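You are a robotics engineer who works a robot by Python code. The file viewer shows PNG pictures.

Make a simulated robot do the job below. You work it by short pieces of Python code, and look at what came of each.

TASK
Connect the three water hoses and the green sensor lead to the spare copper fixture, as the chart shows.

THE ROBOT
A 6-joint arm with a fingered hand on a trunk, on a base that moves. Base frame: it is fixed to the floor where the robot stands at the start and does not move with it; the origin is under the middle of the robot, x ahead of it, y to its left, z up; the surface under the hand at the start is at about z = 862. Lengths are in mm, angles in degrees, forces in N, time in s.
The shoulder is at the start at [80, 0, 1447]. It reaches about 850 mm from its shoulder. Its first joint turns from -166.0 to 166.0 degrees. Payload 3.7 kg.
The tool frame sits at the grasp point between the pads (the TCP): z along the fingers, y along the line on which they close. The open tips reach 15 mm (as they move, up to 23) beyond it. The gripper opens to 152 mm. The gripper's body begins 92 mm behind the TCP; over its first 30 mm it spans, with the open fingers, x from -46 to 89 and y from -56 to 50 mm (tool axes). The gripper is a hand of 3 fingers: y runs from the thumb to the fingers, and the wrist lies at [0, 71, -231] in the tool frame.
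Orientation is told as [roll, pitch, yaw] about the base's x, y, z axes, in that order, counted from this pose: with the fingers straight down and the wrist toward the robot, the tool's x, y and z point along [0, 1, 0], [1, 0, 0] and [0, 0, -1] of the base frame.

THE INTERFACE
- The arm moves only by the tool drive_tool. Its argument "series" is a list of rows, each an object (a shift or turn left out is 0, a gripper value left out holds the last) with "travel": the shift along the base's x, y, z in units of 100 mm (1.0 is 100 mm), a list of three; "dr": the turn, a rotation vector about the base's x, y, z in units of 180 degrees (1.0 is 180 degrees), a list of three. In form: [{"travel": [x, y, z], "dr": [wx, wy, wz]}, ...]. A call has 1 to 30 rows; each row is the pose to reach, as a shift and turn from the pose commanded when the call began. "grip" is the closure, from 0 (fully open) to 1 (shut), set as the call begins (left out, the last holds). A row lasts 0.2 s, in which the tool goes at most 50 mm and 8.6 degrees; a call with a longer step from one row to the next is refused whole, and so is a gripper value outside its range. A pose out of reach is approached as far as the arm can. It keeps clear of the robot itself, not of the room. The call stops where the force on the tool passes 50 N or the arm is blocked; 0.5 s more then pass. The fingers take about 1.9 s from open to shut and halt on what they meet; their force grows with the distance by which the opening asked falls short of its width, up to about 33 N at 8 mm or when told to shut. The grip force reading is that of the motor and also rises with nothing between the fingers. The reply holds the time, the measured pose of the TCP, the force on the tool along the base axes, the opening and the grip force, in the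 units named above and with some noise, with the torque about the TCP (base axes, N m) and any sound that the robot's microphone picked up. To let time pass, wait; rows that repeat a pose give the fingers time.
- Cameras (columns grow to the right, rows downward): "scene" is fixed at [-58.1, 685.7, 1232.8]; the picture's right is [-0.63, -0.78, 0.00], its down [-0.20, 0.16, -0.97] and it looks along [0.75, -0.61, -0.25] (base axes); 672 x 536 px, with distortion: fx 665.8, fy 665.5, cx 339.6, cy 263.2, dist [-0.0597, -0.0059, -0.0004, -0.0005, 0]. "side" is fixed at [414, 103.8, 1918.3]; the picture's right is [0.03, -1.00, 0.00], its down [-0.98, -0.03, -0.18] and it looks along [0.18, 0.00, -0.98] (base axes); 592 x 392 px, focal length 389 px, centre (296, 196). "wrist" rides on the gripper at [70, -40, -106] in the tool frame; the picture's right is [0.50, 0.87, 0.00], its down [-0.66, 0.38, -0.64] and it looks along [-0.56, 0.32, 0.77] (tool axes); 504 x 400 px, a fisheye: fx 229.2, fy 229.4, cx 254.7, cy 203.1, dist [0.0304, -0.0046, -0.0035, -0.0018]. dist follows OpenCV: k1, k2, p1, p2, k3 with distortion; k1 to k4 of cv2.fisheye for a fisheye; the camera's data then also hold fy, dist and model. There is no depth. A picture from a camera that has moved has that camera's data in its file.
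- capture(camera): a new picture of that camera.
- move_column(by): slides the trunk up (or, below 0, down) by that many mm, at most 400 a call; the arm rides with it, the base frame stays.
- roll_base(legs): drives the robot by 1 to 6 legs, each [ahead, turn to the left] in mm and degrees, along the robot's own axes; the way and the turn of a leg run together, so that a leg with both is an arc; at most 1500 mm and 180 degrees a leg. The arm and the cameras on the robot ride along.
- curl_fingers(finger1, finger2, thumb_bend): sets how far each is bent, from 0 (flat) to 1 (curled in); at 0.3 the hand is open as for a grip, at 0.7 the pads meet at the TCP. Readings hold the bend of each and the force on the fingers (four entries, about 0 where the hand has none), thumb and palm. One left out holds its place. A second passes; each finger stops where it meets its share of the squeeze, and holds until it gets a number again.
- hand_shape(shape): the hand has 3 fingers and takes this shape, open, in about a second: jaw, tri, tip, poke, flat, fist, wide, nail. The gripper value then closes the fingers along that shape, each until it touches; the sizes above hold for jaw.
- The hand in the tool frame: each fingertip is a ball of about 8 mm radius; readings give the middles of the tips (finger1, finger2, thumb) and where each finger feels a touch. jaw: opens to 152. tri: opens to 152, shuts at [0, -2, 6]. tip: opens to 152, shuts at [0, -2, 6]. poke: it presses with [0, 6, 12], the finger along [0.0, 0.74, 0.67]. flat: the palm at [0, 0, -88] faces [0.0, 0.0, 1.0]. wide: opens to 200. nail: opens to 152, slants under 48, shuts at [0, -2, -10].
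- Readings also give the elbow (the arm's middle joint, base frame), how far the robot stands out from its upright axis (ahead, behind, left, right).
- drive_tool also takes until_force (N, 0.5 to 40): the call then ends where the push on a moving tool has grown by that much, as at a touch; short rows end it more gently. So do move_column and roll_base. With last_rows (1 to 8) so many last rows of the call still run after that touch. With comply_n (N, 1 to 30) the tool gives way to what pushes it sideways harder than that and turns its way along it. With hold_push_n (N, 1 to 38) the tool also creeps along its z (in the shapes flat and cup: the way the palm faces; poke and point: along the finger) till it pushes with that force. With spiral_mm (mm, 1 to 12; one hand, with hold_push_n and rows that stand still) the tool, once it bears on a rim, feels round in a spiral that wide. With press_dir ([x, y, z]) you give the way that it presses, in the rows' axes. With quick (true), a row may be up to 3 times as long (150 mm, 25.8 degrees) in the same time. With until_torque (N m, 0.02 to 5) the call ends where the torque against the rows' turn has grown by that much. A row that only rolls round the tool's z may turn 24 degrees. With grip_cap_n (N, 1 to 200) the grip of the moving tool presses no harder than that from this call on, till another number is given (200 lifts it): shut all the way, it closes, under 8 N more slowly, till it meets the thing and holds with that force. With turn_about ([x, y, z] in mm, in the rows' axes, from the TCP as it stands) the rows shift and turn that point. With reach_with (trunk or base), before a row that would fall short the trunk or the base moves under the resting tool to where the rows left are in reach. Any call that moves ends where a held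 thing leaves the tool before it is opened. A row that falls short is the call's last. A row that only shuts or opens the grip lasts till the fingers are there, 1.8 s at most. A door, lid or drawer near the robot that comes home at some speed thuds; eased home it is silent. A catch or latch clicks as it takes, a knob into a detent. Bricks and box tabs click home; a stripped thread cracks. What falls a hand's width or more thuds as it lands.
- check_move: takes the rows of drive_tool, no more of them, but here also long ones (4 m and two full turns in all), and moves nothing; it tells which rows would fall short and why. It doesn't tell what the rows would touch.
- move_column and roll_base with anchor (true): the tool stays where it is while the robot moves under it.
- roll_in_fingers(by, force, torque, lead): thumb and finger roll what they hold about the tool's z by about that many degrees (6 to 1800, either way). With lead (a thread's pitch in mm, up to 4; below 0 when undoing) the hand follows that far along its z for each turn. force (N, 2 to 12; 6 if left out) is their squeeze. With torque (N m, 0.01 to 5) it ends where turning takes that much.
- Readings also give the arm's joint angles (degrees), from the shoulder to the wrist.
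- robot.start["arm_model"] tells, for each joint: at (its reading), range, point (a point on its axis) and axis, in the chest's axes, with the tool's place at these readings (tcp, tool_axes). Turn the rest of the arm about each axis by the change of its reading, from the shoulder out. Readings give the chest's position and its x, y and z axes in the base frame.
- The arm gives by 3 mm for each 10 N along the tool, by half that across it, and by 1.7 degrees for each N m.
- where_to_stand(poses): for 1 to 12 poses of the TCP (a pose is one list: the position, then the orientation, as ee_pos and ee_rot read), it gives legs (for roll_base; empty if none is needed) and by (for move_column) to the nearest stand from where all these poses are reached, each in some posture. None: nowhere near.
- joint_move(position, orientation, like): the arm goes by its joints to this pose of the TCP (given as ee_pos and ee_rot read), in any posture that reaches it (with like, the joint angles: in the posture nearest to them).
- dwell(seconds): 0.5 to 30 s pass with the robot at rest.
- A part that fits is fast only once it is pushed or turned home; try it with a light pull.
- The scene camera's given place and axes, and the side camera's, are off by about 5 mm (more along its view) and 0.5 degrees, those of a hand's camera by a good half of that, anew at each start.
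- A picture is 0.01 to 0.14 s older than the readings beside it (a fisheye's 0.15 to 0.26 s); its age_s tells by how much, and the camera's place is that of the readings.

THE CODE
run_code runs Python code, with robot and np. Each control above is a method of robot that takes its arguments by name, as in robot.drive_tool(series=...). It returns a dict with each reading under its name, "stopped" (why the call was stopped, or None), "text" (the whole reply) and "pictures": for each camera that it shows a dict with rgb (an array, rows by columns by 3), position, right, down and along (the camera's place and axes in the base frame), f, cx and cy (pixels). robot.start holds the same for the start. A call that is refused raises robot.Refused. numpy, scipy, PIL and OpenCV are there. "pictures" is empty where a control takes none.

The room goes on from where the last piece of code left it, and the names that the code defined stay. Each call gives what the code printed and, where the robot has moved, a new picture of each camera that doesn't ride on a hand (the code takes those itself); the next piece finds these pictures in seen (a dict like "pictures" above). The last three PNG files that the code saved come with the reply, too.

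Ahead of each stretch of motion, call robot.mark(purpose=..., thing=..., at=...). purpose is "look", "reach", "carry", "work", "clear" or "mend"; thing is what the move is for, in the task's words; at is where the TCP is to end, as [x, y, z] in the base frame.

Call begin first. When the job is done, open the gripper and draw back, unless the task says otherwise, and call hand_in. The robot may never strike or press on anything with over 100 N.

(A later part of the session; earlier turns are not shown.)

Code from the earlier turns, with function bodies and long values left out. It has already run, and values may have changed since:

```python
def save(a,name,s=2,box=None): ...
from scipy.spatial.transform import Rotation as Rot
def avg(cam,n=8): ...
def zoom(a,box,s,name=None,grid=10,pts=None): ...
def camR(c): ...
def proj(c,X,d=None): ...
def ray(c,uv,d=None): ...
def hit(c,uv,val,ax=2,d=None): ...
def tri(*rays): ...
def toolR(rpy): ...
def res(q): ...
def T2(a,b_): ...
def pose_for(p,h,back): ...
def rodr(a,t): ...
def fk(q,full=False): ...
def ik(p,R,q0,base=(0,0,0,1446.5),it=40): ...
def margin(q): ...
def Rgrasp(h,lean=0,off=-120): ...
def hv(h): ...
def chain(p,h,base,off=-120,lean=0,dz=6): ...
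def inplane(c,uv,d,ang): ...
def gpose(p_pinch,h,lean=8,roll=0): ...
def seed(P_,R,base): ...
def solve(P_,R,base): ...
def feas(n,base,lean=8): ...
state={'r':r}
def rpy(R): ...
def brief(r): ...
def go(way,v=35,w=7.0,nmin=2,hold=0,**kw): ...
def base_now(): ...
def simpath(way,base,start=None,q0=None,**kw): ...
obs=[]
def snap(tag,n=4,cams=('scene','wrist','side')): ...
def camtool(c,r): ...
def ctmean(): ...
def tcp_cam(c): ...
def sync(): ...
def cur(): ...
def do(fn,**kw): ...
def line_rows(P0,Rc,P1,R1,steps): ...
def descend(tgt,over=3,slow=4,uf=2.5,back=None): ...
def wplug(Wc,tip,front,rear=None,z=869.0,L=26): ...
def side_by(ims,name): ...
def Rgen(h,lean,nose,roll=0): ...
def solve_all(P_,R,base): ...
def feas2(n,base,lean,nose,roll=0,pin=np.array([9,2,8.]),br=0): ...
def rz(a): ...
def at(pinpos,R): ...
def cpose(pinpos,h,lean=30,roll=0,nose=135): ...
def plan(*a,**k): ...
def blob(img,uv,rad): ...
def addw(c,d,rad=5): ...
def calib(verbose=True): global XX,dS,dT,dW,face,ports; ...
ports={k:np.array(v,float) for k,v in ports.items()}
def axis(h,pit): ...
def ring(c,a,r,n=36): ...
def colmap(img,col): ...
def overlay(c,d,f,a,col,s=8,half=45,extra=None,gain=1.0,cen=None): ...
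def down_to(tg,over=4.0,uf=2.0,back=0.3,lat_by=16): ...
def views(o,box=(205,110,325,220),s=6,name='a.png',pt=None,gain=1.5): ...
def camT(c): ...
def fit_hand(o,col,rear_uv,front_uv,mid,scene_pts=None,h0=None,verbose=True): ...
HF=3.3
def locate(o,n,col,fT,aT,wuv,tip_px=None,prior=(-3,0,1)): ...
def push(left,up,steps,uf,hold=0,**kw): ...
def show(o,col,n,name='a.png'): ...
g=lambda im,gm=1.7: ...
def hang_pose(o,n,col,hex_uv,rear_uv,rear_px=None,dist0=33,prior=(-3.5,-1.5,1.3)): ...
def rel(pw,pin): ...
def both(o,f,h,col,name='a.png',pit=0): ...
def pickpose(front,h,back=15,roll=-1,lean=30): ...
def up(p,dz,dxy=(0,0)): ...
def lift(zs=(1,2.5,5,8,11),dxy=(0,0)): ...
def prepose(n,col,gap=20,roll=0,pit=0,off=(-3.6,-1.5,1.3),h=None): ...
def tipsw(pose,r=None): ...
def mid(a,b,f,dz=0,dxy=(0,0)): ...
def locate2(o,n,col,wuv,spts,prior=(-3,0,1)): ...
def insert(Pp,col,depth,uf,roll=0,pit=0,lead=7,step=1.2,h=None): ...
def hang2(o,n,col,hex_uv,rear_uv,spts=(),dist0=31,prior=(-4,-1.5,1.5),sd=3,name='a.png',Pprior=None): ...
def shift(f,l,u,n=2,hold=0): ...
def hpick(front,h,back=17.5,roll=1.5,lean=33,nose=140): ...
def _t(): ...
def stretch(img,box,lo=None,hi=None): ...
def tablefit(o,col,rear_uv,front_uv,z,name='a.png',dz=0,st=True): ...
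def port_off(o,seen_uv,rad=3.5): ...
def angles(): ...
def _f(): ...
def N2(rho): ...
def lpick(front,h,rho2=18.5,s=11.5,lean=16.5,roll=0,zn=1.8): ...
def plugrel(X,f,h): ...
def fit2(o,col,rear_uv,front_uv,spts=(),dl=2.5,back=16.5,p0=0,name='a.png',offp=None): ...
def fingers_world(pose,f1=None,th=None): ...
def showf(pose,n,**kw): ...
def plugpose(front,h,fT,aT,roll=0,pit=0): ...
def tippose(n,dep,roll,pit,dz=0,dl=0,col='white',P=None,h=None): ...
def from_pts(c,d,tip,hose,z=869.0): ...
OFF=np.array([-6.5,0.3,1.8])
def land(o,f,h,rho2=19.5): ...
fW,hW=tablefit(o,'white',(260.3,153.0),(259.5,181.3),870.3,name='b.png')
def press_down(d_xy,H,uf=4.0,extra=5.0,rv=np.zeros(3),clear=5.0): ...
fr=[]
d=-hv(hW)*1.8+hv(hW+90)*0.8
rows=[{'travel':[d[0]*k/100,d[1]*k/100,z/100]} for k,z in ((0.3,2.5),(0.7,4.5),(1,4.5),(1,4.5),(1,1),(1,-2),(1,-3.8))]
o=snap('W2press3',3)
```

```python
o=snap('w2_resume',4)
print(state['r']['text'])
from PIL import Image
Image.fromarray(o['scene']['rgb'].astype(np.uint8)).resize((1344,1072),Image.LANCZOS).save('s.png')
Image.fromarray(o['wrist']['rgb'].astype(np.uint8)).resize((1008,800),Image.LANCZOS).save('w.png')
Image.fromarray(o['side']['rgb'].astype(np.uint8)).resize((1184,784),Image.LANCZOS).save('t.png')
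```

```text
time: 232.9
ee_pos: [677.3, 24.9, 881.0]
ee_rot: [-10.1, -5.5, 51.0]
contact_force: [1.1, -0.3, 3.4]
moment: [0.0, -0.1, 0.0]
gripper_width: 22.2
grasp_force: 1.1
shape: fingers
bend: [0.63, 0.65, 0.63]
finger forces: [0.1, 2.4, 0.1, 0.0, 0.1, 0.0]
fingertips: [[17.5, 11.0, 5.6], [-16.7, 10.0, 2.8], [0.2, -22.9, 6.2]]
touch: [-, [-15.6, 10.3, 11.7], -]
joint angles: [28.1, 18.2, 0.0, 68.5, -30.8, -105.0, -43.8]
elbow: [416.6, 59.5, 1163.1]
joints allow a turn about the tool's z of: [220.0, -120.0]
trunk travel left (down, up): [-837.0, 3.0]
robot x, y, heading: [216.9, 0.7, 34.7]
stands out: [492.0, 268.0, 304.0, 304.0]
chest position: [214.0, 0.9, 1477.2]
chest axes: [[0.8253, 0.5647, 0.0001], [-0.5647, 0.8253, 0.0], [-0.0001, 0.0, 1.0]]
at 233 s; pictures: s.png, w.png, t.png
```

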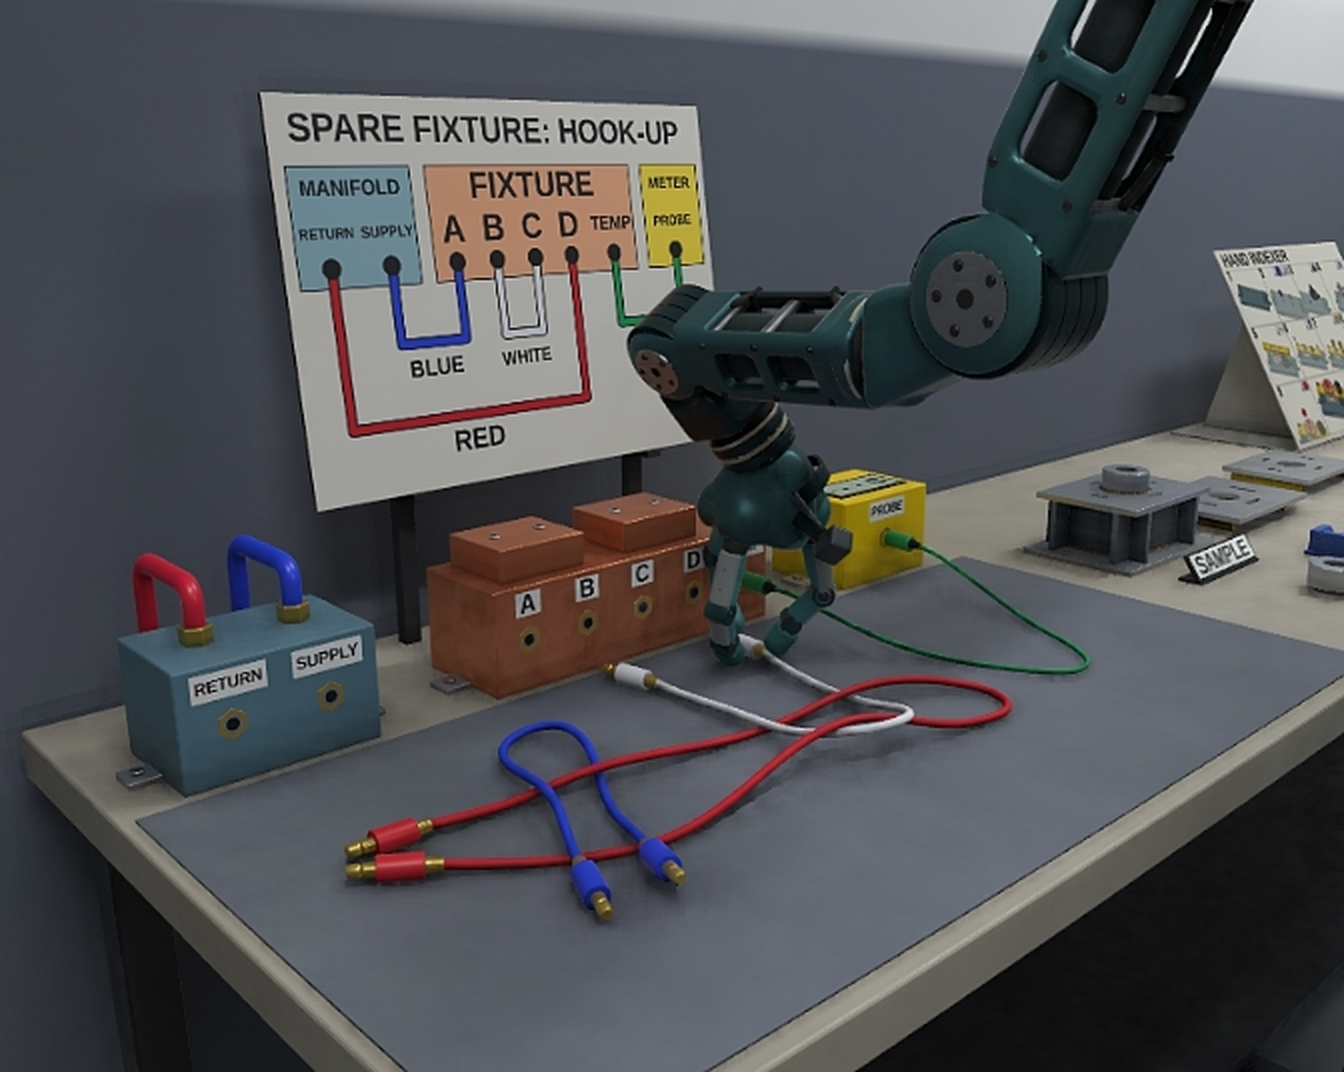

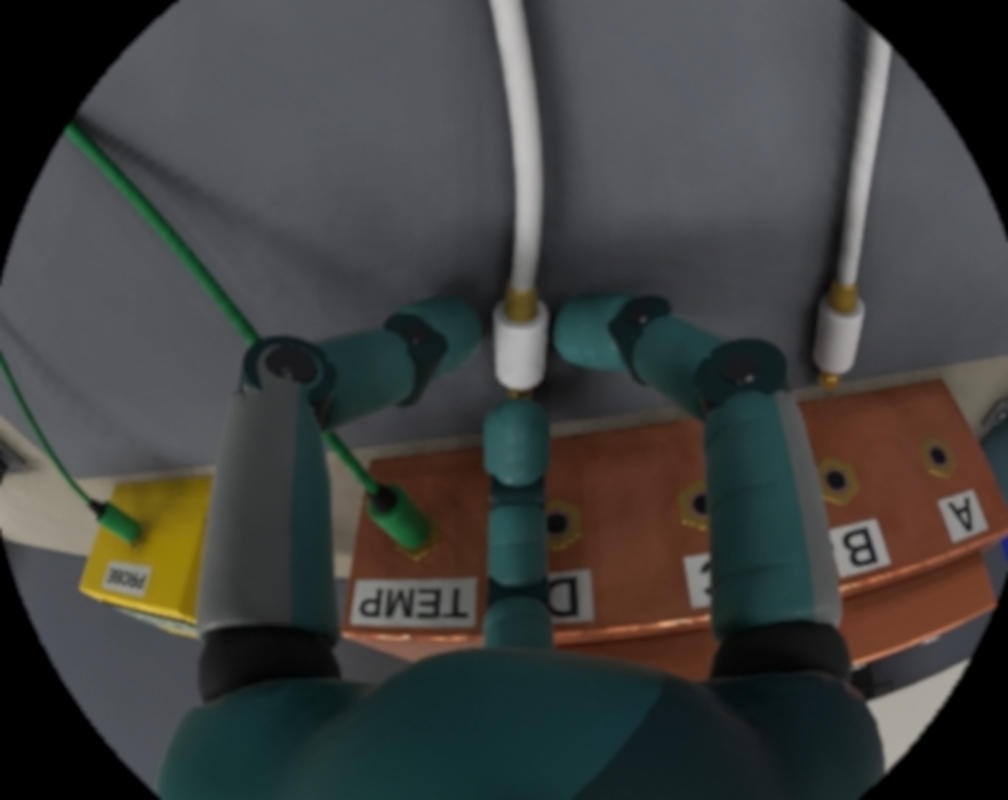

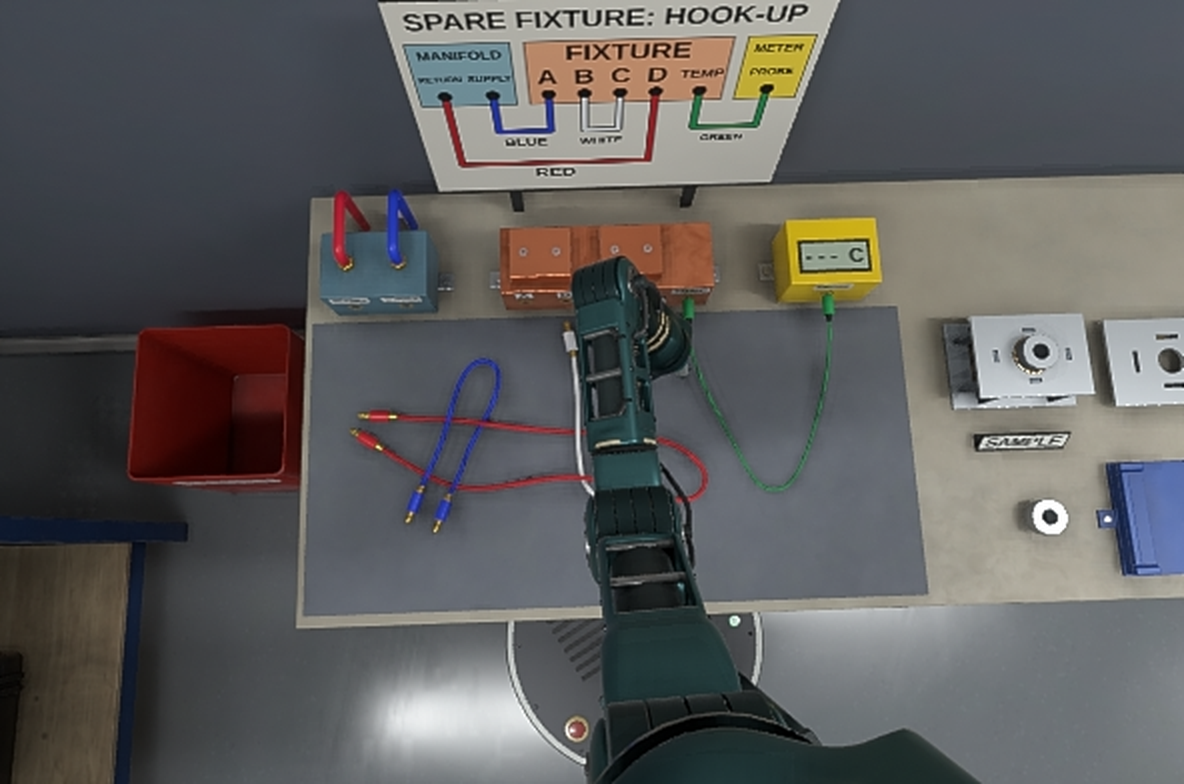

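```python
o=snap('w2_resume',8,cams=('scene','wrist'))
views(o,box=(215,120,305,220),s=8)
P_,R_=cur()
for nm,t in zip(['f1','f2','th'],state['r']['fingertips']): print(nm,(P_+R_@np.array(t)).round(1),plugrel(P_+R_@np.array(t),np.array([688,19.5,870.3]),-9.4))
```

```text
f1 [670.1  45.  873.5] [-21.8  22.2   3.2]
f2 [695.   23.  882.2] [ 6.4  4.6 11.9]
th [662.6   7.7 872.5] [-23.1 -15.8   2.2]
at 233 s; pictures: a.png
```

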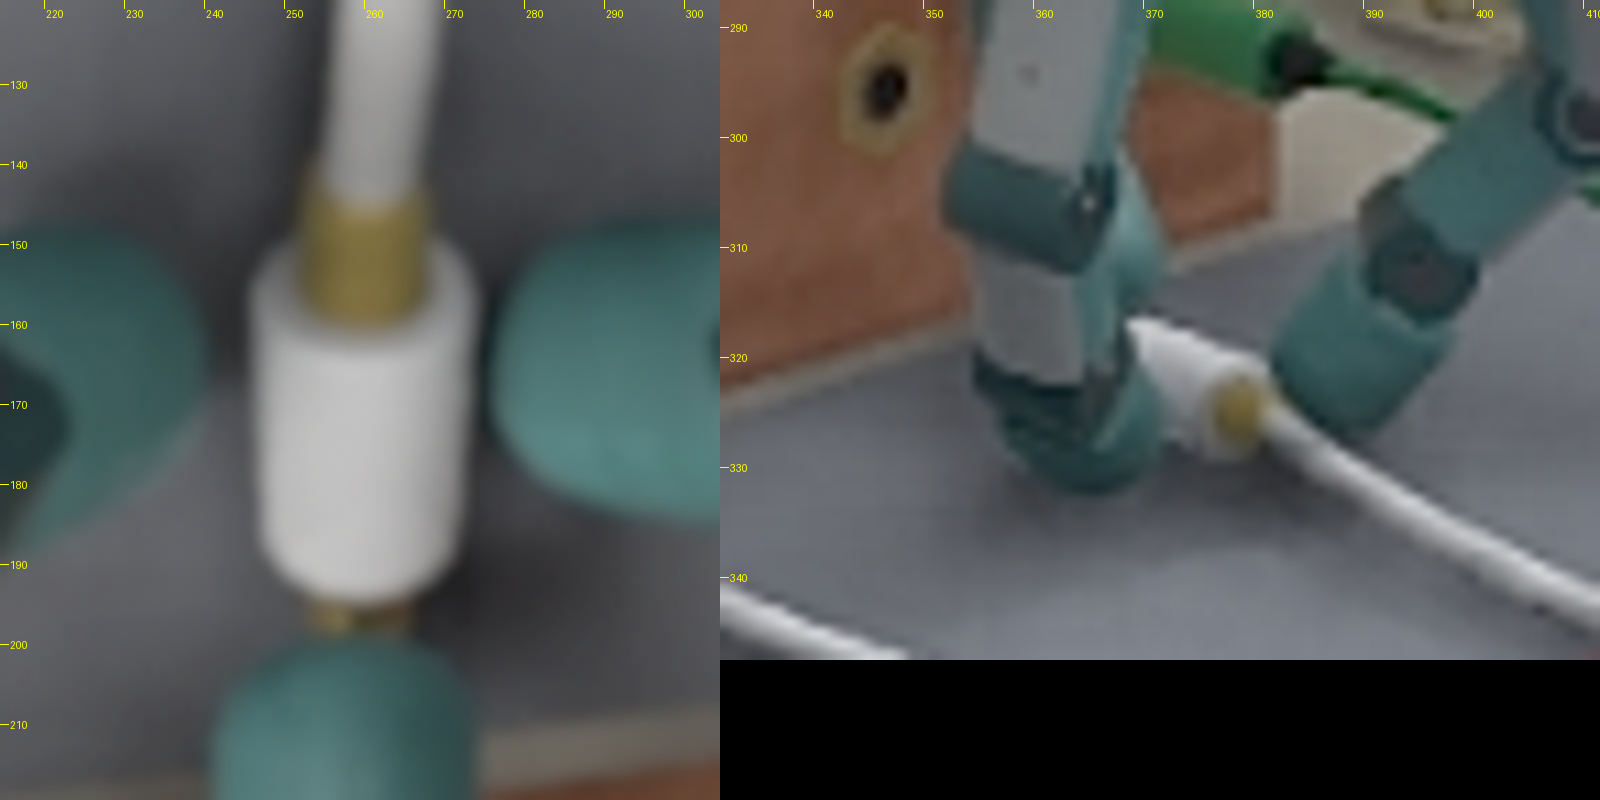

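```python
robot.mark(purpose='reach',thing='white hose plug',at=[676,25.5,881])
r=do('curl_fingers',finger1=0.675,thumb_bend=0.675)
print(r['touch'])
o=snap('w2_closed',6,cams=('scene','wrist'))
views(o,box=(215,120,305,220),s=8)
P_,R_=cur()
for nm,t in zip(['f1','f2','th'],state['r']['fingertips']): print(nm,(P_+R_@np.array(t)).round(1),plugrel(P_+R_@np.array(t),np.array([688,19.5,870.3]),-9.4))
```

```text
stopped: None | time=234.1 ee_pos=[676.9, 26.8, 882.1] ee_rot=[-10.0, -5.5, 51.0] contact_force=[0.2, 0.0, 2.8] mean force=[0.25, 0.25, 3.01] moment=[0.03, -0.01, -0.02] bend=[0.66, 0.65, 0.68] finger forces=[8.7, 1.9, 0.0, 0.1, 7.6, 0.0] fingertips=[[12.4, 7.8, 6.7], [-16.7, 10.0, 2.8], [0.0, -14.2, 7.0]] joint angles=[28.0, 18.2, 0.0, 68.5, -30.8, -105.1, -43.9] robot x, y, heading=[216.8, 0.7, 34.7] chest position=[213.3, -0.4, 1477.5]
  >> touch: [[11.3, 3.6, 7.4], [-14.6, 10.1, 11.7], [2.7, -9.8, 8.6]]
  tcp [676.5  25.5 881. ] [-10.3  -5.9  51.8]
[[11.3, 3.6, 7.4], [-14.6, 10.1, 11.7], [2.7, -9.8, 8.6]]
f1 [673.2  39.2 873.1] [-17.8  17.    2.8]
f2 [695.9  22.9 882.3] [ 7.3  4.6 12. ]
th [669.2  14.2 872.7] [-17.7  -8.3   2.4]
at 234 s; pictures: scene, side, a.png
```

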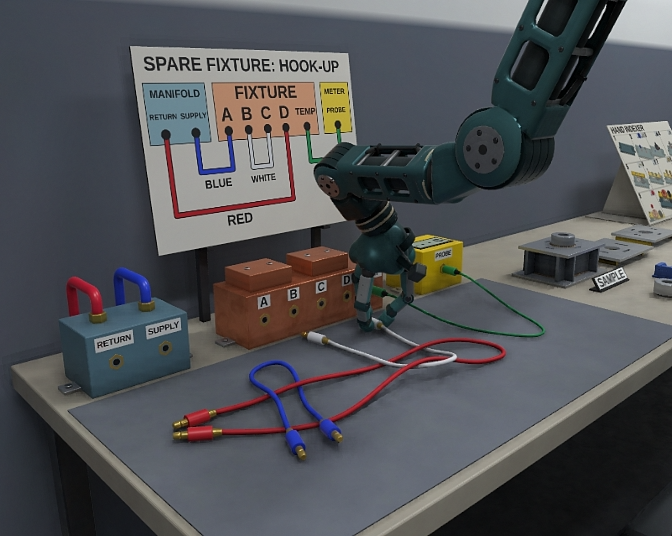

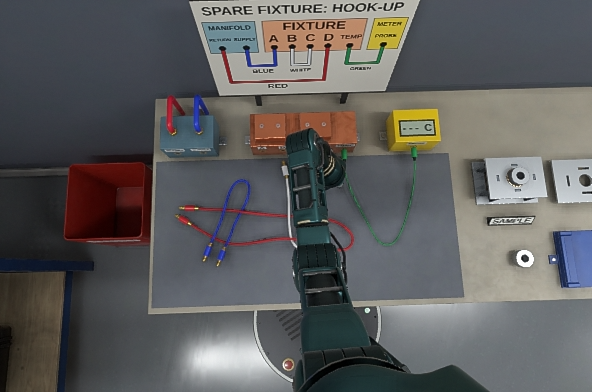

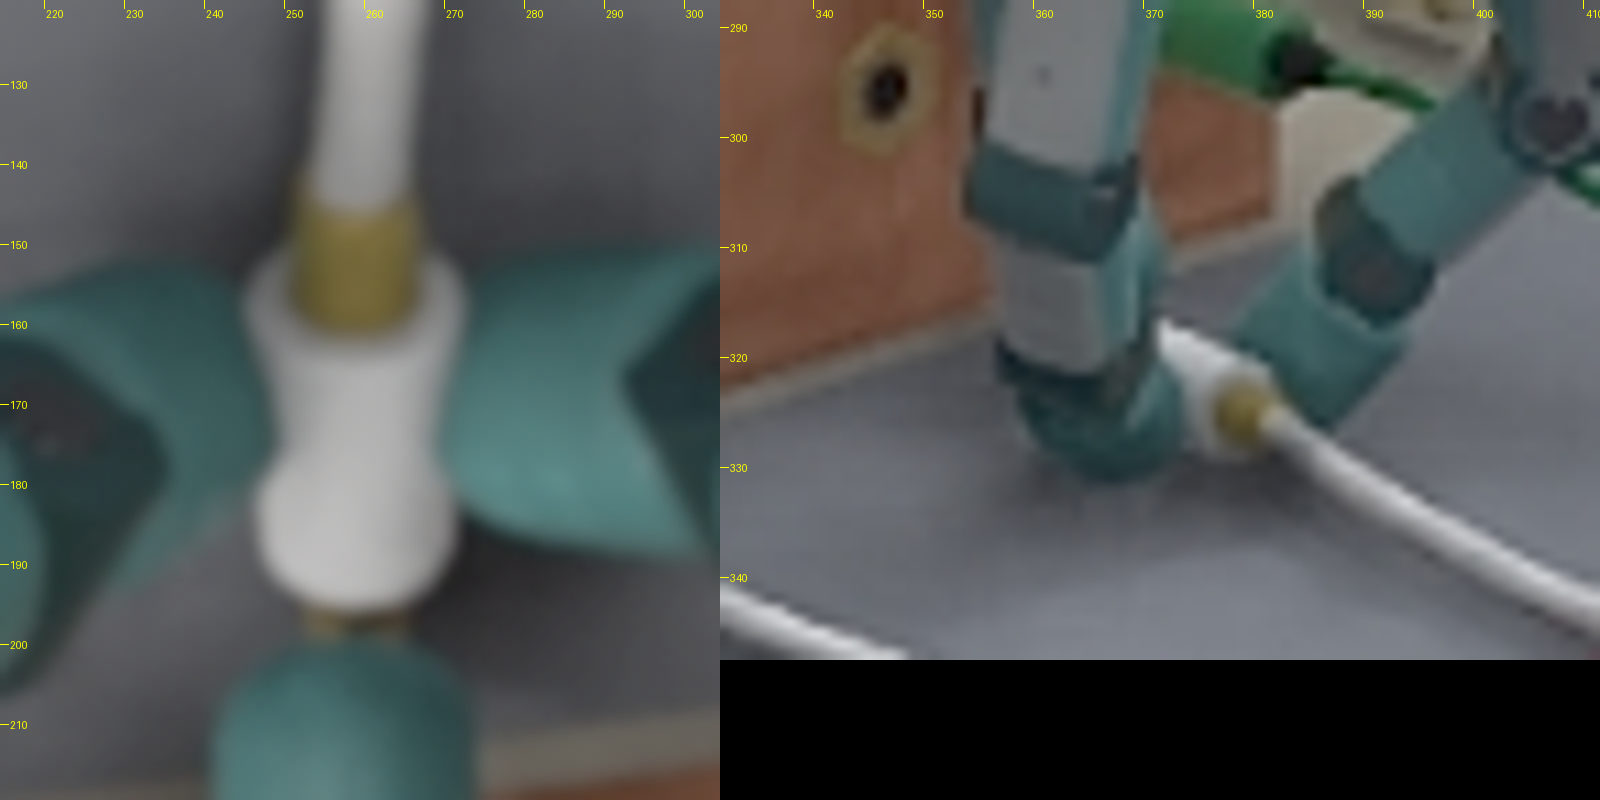

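```python
def pinch_pt():
    tp=np.array(state['r']['fingertips']); return (tp[0]+tp[2])/2
def about(pose,pt_tool,d=(0,0,0),dpit=0,h=HF,dyaw=0,droll=0):
    """turn the tool about a point that rides with it: dpit>0 = nose up"""
    P_,R_=pose; X=P_+R_@pt_tool
    Rn=rodr(np.array([0,0,1.]),np.radians(dyaw))@rodr(hv(h),np.radians(droll))@rodr(hv(h+90),-np.radians(dpit))@R_
    return (X+np.array(d,float)-Rn@pt_tool,Rn)
def rows_to(poses):
    P0,Rc=cur(); return [{'travel':((p[0]-P0)/100).tolist(),'dr':(Rot.from_matrix(p[1]@Rc.T).as_rotvec()/np.pi).tolist()} for p in poses]
pp=pinch_pt(); c0=cur(); hW=-9.4
ps=[about(c0,pp,d=-hv(hW)*b+np.array([0,0,z]),dpit=a,h=hW) for z,b,a in [(1.5,0,0),(4,0,2),(8,1,5),(12,3,8)]]
robot.mark(purpose='carry',thing='white hose plug',at=ps[-1][0].round(0).tolist())
r=do('drive_tool',series=rows_to(ps))
o=snap('w2_lift',6,cams=('scene','wrist'))
views(o,box=(215,120,305,220),s=8)
```

```text
stopped: None | time=235.7 ee_pos=[675.2, 26.7, 893.6] ee_rot=[-17.2, -9.6, 52.0] contact_force=[0.0, -0.6, 0.5] moment=[-0.02, 0.01, 0.02] bend=[0.66, 0.65, 0.67] finger forces=[6.3, 0.2, 0.0, 0.0, 5.9, 0.0] fingertips=[[13.6, 8.3, 5.3], [-16.7, 10.0, 2.8], [-0.5, -13.7, 5.8]] joint angles=[26.5, 11.4, 0.0, 80.4, -32.2, -103.6, -41.0] robot x, y, heading=[216.9, 0.7, 34.7] chest position=[213.8, -0.5, 1477.5]
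  >> touch: [[10.8, 3.7, 6.5], -, [3.0, -9.2, 6.4]]
  >> joints allow a turn about the tool's z of: [220.0, -120.0]
  tcp [674.1  26.8 894.5] [-17.5  -9.8  52.8]
at 236 s; pictures: scene, side, a.png
```

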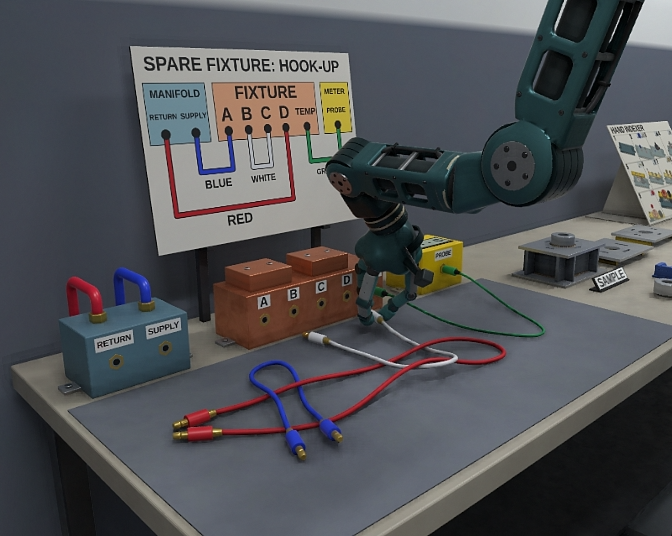

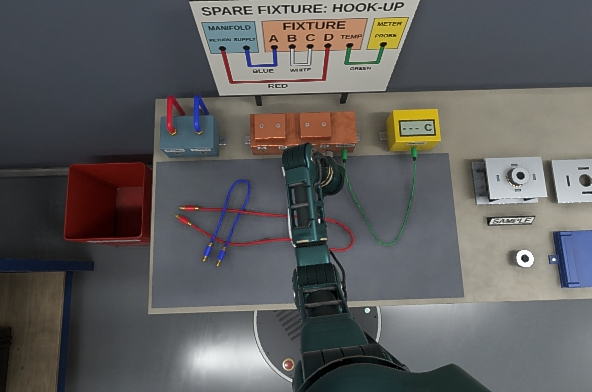

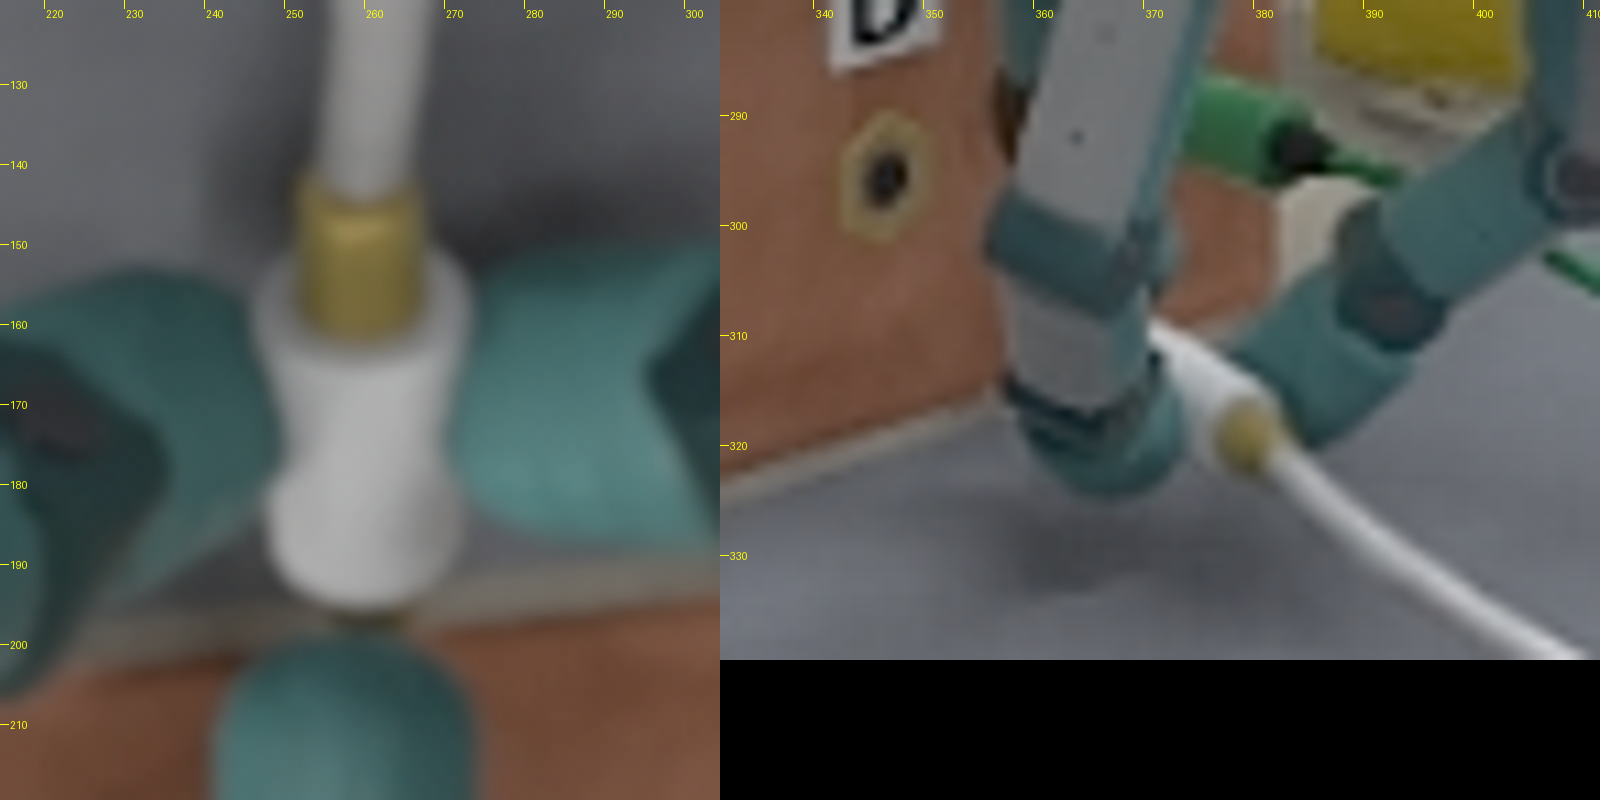

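```python
fT,aT=fit2(o,'white',np.array([259.5,157.7]),np.array([259.5,186.0]),spts=[(-36,(380.5,319.3))],dl=1.2,back=17,p0=8)
print(pinch_pt())
```

```text
front [683.6  25.2 885. ] head -8.7 pitch 2.0 off [ 6.9  0.5 -2.5] tool [-5.4  2.8 12. ] [-0.824, 0.477, 0.307] rms 0.45 pinch behind front 14.5 rel lean 17.8 nose 150.0
[ 6.5 -2.7  5.5]
at 236 s; pictures: a.png
```

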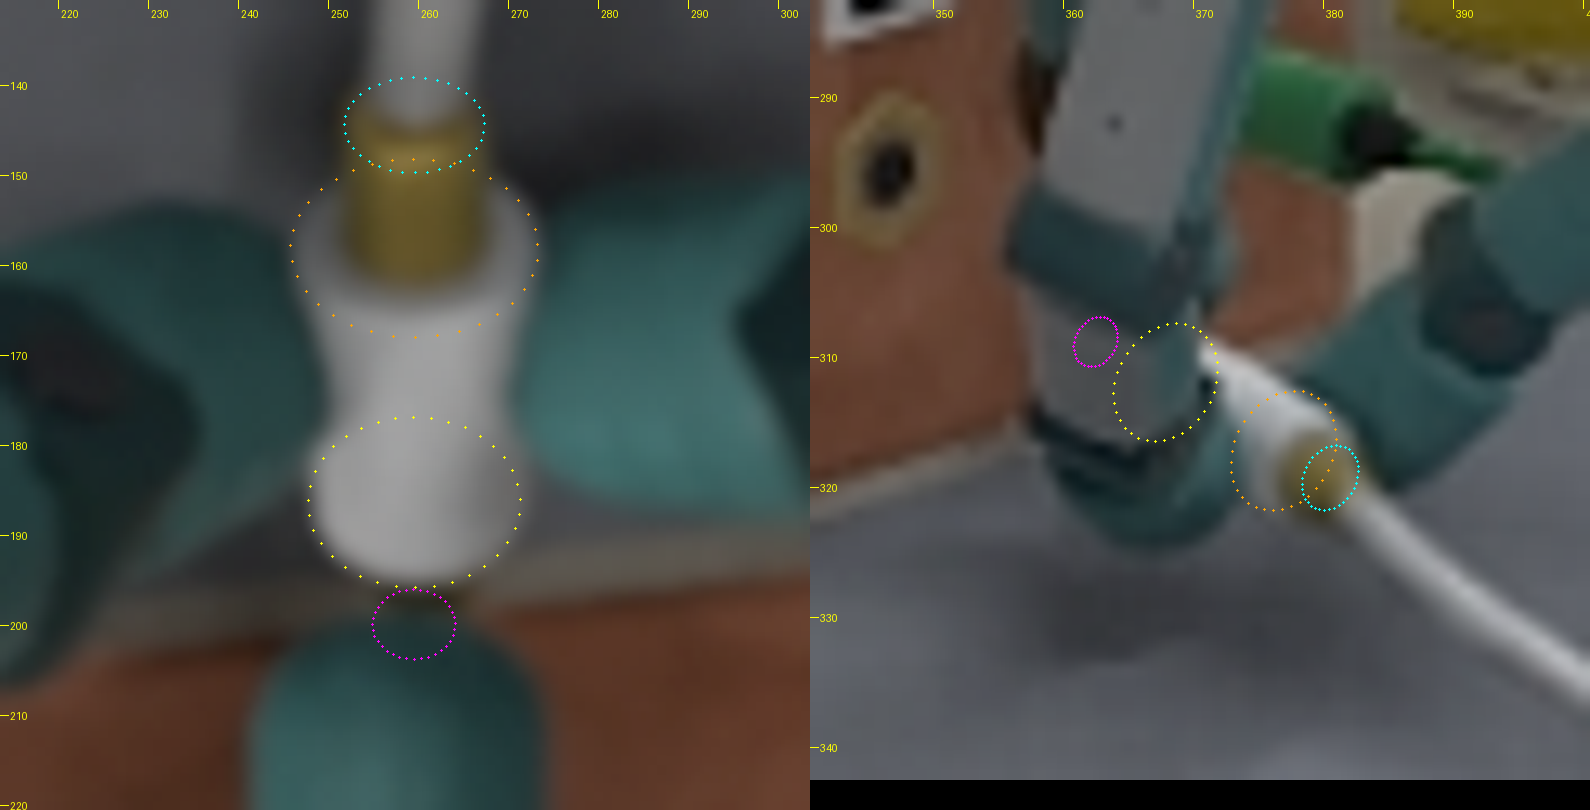

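```python
def facec(X,off=None):
    e=np.array(X)-(ports['B']+(OFF if off is None else off)); return np.array([e@hv(HF),e@hv(HF+90),e[2]])
lS=(ports['SUP']-ports['B'])@hv(HF+90); lR=(ports['RET']-ports['B'])@hv(HF+90); print(lS,lR,(ports['SUP']-ports['B'])@hv(HF))
BOX={'fix':((0,90),(-205,88),(-40,41)),'cap1':((12,75),(-6,69),(41,69.5)),'cap2':((12,75),(-123,-47),(41,69.5)),
     'man':((0,80),(lS-32,lR+32),(-40,41)),'pS':((36,130),(lS-11,lS+11),(41,90)),'pR':((36,130),(lR-11,lR+11),(41,90))}
def boxdist(x):
    best=(1e9,None)
    for k,b in BOX.items():
        d=np.linalg.norm([max(b[i][0]-x[i],0,x[i]-b[i][1]) for i in range(3)])
        if d<best[0]: best=(d,k)
    return best
def chain_pts(pose,ang,pts,n=5):
    P_,R_=pose;u=np.array([np.cos(np.radians(ang)),np.sin(np.radians(ang)),0]); Q=[P_+R_@(u*a+[0,0,b]) for a,b in pts]
    return [Q[i]+(Q[i+1]-Q[i])*t for i in range(len(Q)-1) for t in np.linspace(0,1,n)]
def clear(pose,rho=15,sweep=False):
    out={}
    lk=lambda r_:[(r_,6),(r_+15.5,-10.5),(42+.5*r_,-40.5),(39,-92)]
    ch={'f2':(150,[(20,6),(52,6),(84.3,6),(101,-2),(115,-13.8)] if sweep else [(115,-13.8),(103.9,-30.9),(81,-58.3),(39,-92)]),'f1':(30,lk(rho)),'th':(-90,lk(rho))}
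    for k,(a,p) in ch.items():
        d=min((boxdist(facec(X)) for X in chain_pts(pose,a,p,9)),key=lambda t:t[0]); out[k]=(round(d[0]-10.5,1),d[1])
    return out
for dep,dz,dl,pit,roll in [(-48,14,4,12,-20),(-45,18,4,13,-20),(-42,20,6,14,-20),(-50,10,4,12,-20),(-55,8,4,12,-20)]:
    p=tippose('C',dep,roll,pit,dz=dz,dl=dl); print(dep,dz,pit,clear(p,sweep=True),[int(margin(q).min()) for q in solve_all(*p,base_now())])
for roll in(-15,-20,-25):
  for dep,pit in [(-10,8),(0,8),(8,5),(16,0)]:
    p=tippose('C',dep,roll,pit); print(roll,dep,pit,clear(p),[int(margin(q).min()) for q in solve_all(*p,base_now())])
```

```text
215.25169392195735 283.3634371568536 0.09090504925850526
-48 14 12 {'f2': (np.float64(-0.7), 'fix'), 'f1': (np.float64(67.0), 'fix'), 'th': (np.float64(68.9), 'fix')} [6, -53]
-45 18 13 {'f2': (np.float64(-1.3), 'cap2'), 'f1': (np.float64(63.8), 'fix'), 'th': (np.float64(65.9), 'fix')} [6, -53]
-42 20 14 {'f2': (np.float64(-0.3), 'cap2'), 'f1': (np.float64(60.7), 'fix'), 'th': (np.float64(62.8), 'fix')} [7, -52]
-50 10 12 {'f2': (np.float64(-3.2), 'fix'), 'f1': (np.float64(69.0), 'fix'), 'th': (np.float64(70.9), 'fix')} [7, -52]
-55 8 12 {'f2': (np.float64(-2.4), 'fix'), 'f1': (np.float64(74.0), 'fix'), 'th': (np.float64(75.9), 'fix')} [6, -53]
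-15 -10 8 {'f2': (np.float64(-3.2), 'cap2'), 'f1': (np.float64(29.8), 'fix'), 'th': (np.float64(30.7), 'fix')} [12, -47]
-15 0 8 {'f2': (np.float64(-3.2), 'cap2'), 'f1': (np.float64(19.8), 'fix'), 'th': (np.float64(20.7), 'fix')} [13, -46]
-15 8 5 {'f2': (np.float64(-1.8), 'cap2'), 'f1': (np.float64(12.0), 'fix'), 'th': (np.float64(12.6), 'fix')} [12, -47]
-15 16 0 {'f2': (np.float64(0.9), 'cap2'), 'f1': (np.float64(4.3), 'fix'), 'th': (np.float64(4.3), 'fix')} [11, -48]
-20 -10 8 {'f2': (np.float64(1.7), 'cap2'), 'f1': (np.float64(29.6), 'fix'), 'th': (np.float64(30.9), 'fix')} [10, -49]
-20 0 8 {'f2': (np.float64(1.7), 'cap2'), 'f1': (np.float64(19.6), 'fix'), 'th': (np.float64(20.9), 'fix')} [11, -48]
-20 8 5 {'f2': (np.float64(3.2), 'cap2'), 'f1': (np.float64(11.9), 'fix'), 'th': (np.float64(12.7), 'fix')} [11, -48]
-20 16 0 {'f2': (np.float64(4.1), 'fix'), 'f1': (np.float64(4.3), 'fix'), 'th': (np.float64(4.3), 'fix')} [10, -49]
-25 -10 8 {'f2': (np.float64(6.3), 'cap2'), 'f1': (np.float64(29.4), 'fix'), 'th': (np.float64(31.0), 'fix')} [9, -50]
-25 0 8 {'f2': (np.float64(6.3), 'cap2'), 'f1': (np.float64(19.4), 'fix'), 'th': (np.float64(21.0), 'fix')} [10, -49]
-25 8 5 {'f2': (np.float64(5.9), 'cap1'), 'f1': (np.float64(11.8), 'fix'), 'th': (np.float64(12.8), 'fix')} [10, -49]
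-25 16 0 {'f2': (np.float64(2.3), 'fix'), 'f1': (np.float64(4.3), 'fix'), 'th': (np.float64(4.3), 'fix')} [10, -49]
at 236 s; pictures: none, as the robot has not moved
```

```python
for dep,dz,dl,pit,roll in [(-52,20,4,15,-23),(-50,24,6,15,-23),(-48,26,7,16,-23),(-55,20,4,15,-23),(-45,28,8,17,-22)]:
    p=tippose('C',dep,roll,pit,dz=dz,dl=dl,h=0); print(dep,dz,pit,clear(p,sweep=True)['f2'],[int(margin(q).min()) for q in solve_all(*p,base_now())])
so=tippose('C',-50,-23,15,dz=24,dl=4,h=1)
c0=cur(); way=[mid(c0,so,0.45,dz=6,dxy=(-4,-4)),so]
print(simpath(way,base_now(),v=14,w=3.5), so[0], rpy(so[1]))
```

```text
-52 20 15 (np.float64(1.6), 'cap2') [3, -56]
-50 24 15 (np.float64(2.7), 'cap2') [2, -57]
-48 26 16 (np.float64(3.3), 'cap2') [2, -57]
-55 20 15 (np.float64(3.6), 'cap2') [2, -57]
-45 28 17 (np.float64(3.0), 'cap2') [3, -56]
([10, 9, 8, 7, 7, 5, 5, 4, 3], array([   0.8,    8. ,   79.6,  -53. , -111.5,  -22.5])) [651.8  89.3 926.4] [-39.8   3.8  60.2]
at 236 s; pictures: none, as the robot has not moved
```

```python
for dep,dz,dl,pit,roll in [(-48,20,10,14,-18),(-46,22,10,14,-18),(-50,20,8,15,-18),(-45,22,12,15,-16),(-50,18,10,15,-18)]:
    p=tippose('C',dep,roll,pit,dz=dz,dl=dl,h=3); print(dep,dz,dl,pit,clear(p,sweep=True)['f2'],[int(margin(q).min()) for q in solve_all(*p,base_now())])
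so=tippose('C',-49,-19,14.5,dz=20,dl=8,h=3)
c0=cur(); way=[mid(c0,so,0.45,dz=6,dxy=(-4,-4)),so]
print(clear(so,sweep=True),simpath(way,base_now(),v=14,w=3.5), so[0], rpy(so[1]))
```

```text
-48 20 10 14 (np.float64(4.3), 'cap2') [6, -53]
-46 22 10 14 (np.float64(3.6), 'cap2') [6, -53]
-50 20 8 15 (np.float64(4.1), 'cap2') [7, -52]
-45 22 12 15 (np.float64(4.4), 'cap2') [8, -51]
-50 18 10 15 (np.float64(5.5), 'cap2') [7, -52]
{'f2': (np.float64(3.7), 'cap2'), 'f1': (np.float64(67.6), 'fix'), 'th': (np.float64(69.8), 'fix')} ([11, 10, 9, 9, 8, 7, 7, 6], array([   2.4,    5.8,   83.9,  -50.7, -108.2,  -26. ])) [652.5  91.8 922.9] [-37.4   0.7  63.3]
at 236 s; pictures: none, as the robot has not moved
```

```python
so=tippose('C',-49,-18,14.5,dz=19,dl=9.5,h=3)
c0=cur(); way=[mid(c0,so,0.45,dz=5,dxy=(-3,-3)),so]
robot.mark(purpose='carry',thing='white hose plug to port C',at=so[0].round(0).tolist())
r=go(way,v=13,w=3.2)
o=snap('w2_standoff',6)
views(o,box=(205,120,315,240),s=7)
print(clear(cur(),sweep=True))
```

```text
stopped: stopped in row 9: the held thing left the tool; the commanded pose is now the measured one | time=238.4 ee_pos=[652.3, 89.2, 920.0] ee_rot=[-36.0, -0.1, 62.5] contact_force=[0.2, -0.8, -1.0] moment=[0.01, 0.02, -0.06] bend=[0.68, 0.65, 0.67] finger forces=[0.0, 0.0, 0.0, 0.1, 0.0, 0.0] fingertips=[[11.1, 6.6, 5.9], [-16.7, 10.0, 2.8], [-0.5, -13.7, 5.8]] joint angles=[3.4, 5.8, 0.0, 84.3, -49.3, -108.2, -26.4] robot x, y, heading=[216.9, 0.7, 34.7] chest position=[213.4, -0.5, 1476.4]
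  >> joints allow a turn about the tool's z of: [200.0, -130.0]
  >> stopped in row 9: the held thing left the tool; the commanded pose is now the measured one
  tcp [651.7  89.9 920.4] [-36.3   0.   63.4]
{'f2': (np.float64(1.3), 'cap2'), 'f1': (np.float64(68.6), 'fix'), 'th': (np.float64(70.7), 'fix')}
at 238 s; pictures: scene, side, a.png
```

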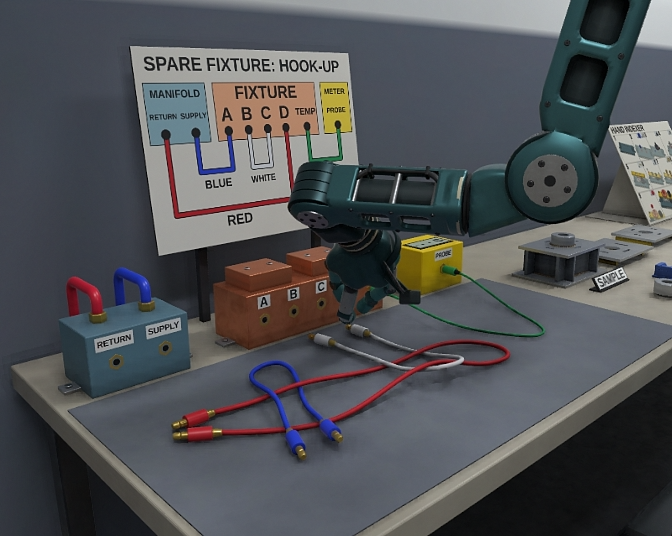

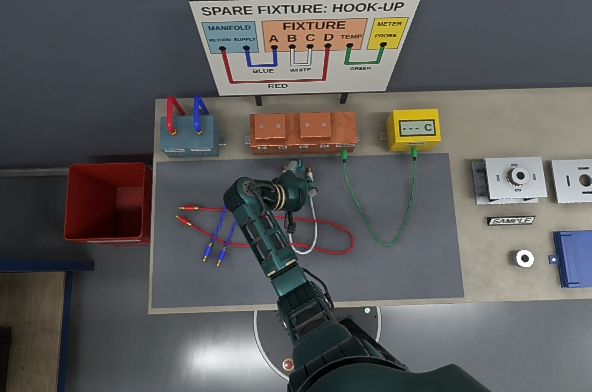

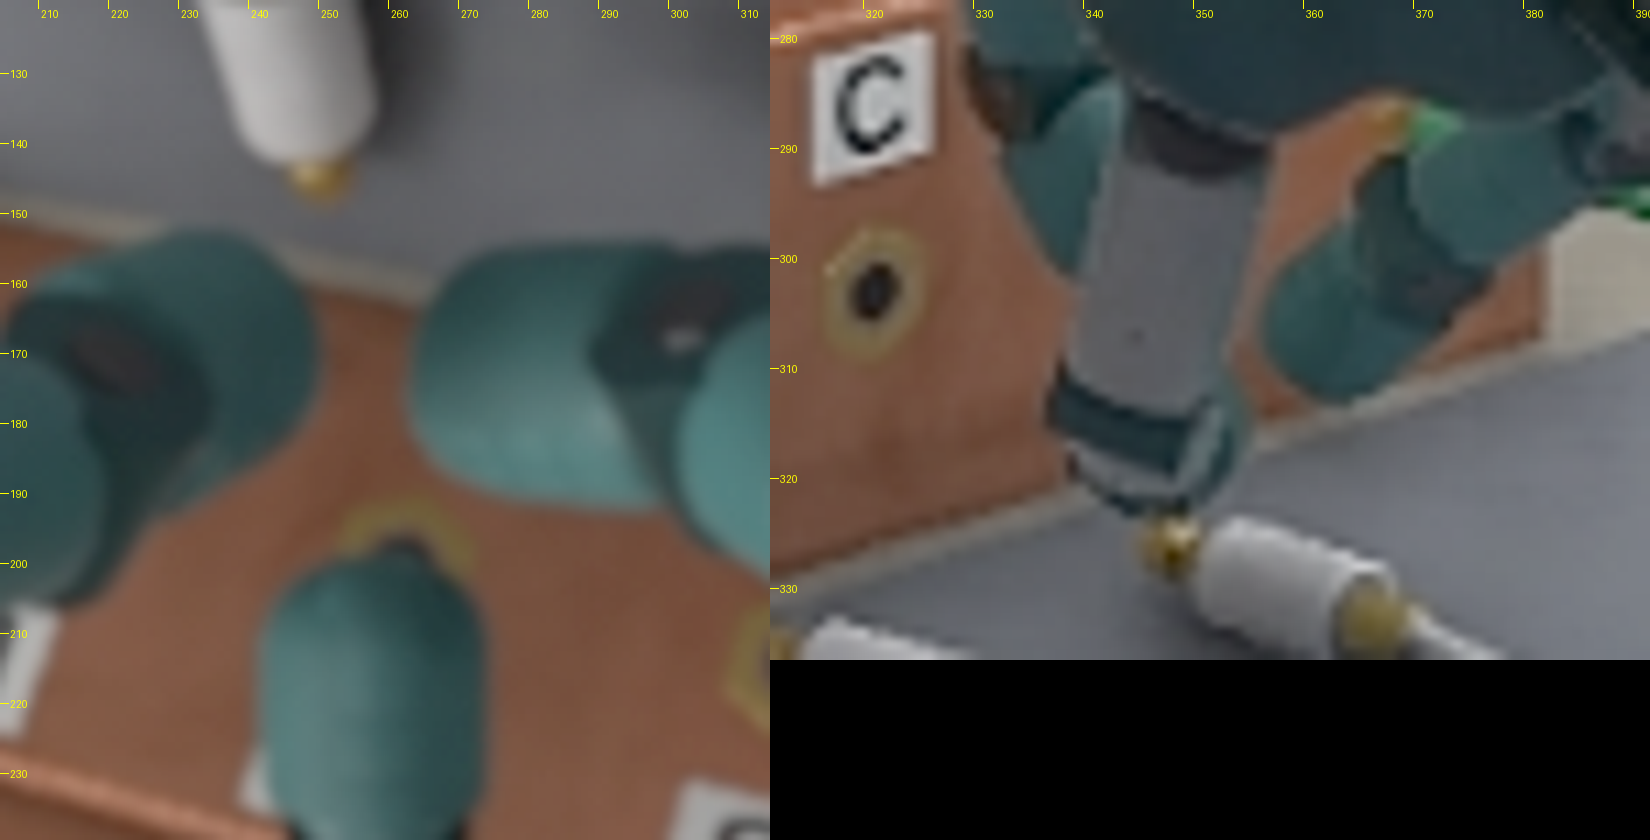

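```python
o=snap('w2_fell',8)
Image.fromarray(o['wrist']['rgb'].astype(np.uint8)).resize((1008,800),Image.LANCZOS).save('w.png')
a=zoom((255*(o['scene']['rgb']/255.)**(1/1.3)).astype(np.uint8),(295,305,395,365),10,grid=10)
b=zoom((255*(o['wrist']['rgb']/255.)**(1/1.3)).astype(np.uint8),(210,70,290,160),7,grid=10)
side_by([a,b],'a.png')
zoom(o['side']['rgb'].astype(np.uint8),(160,140,380,290),6,grid=20).save('t.png')
```

```text
at 238 s; pictures: w.png, a.png, t.png
```

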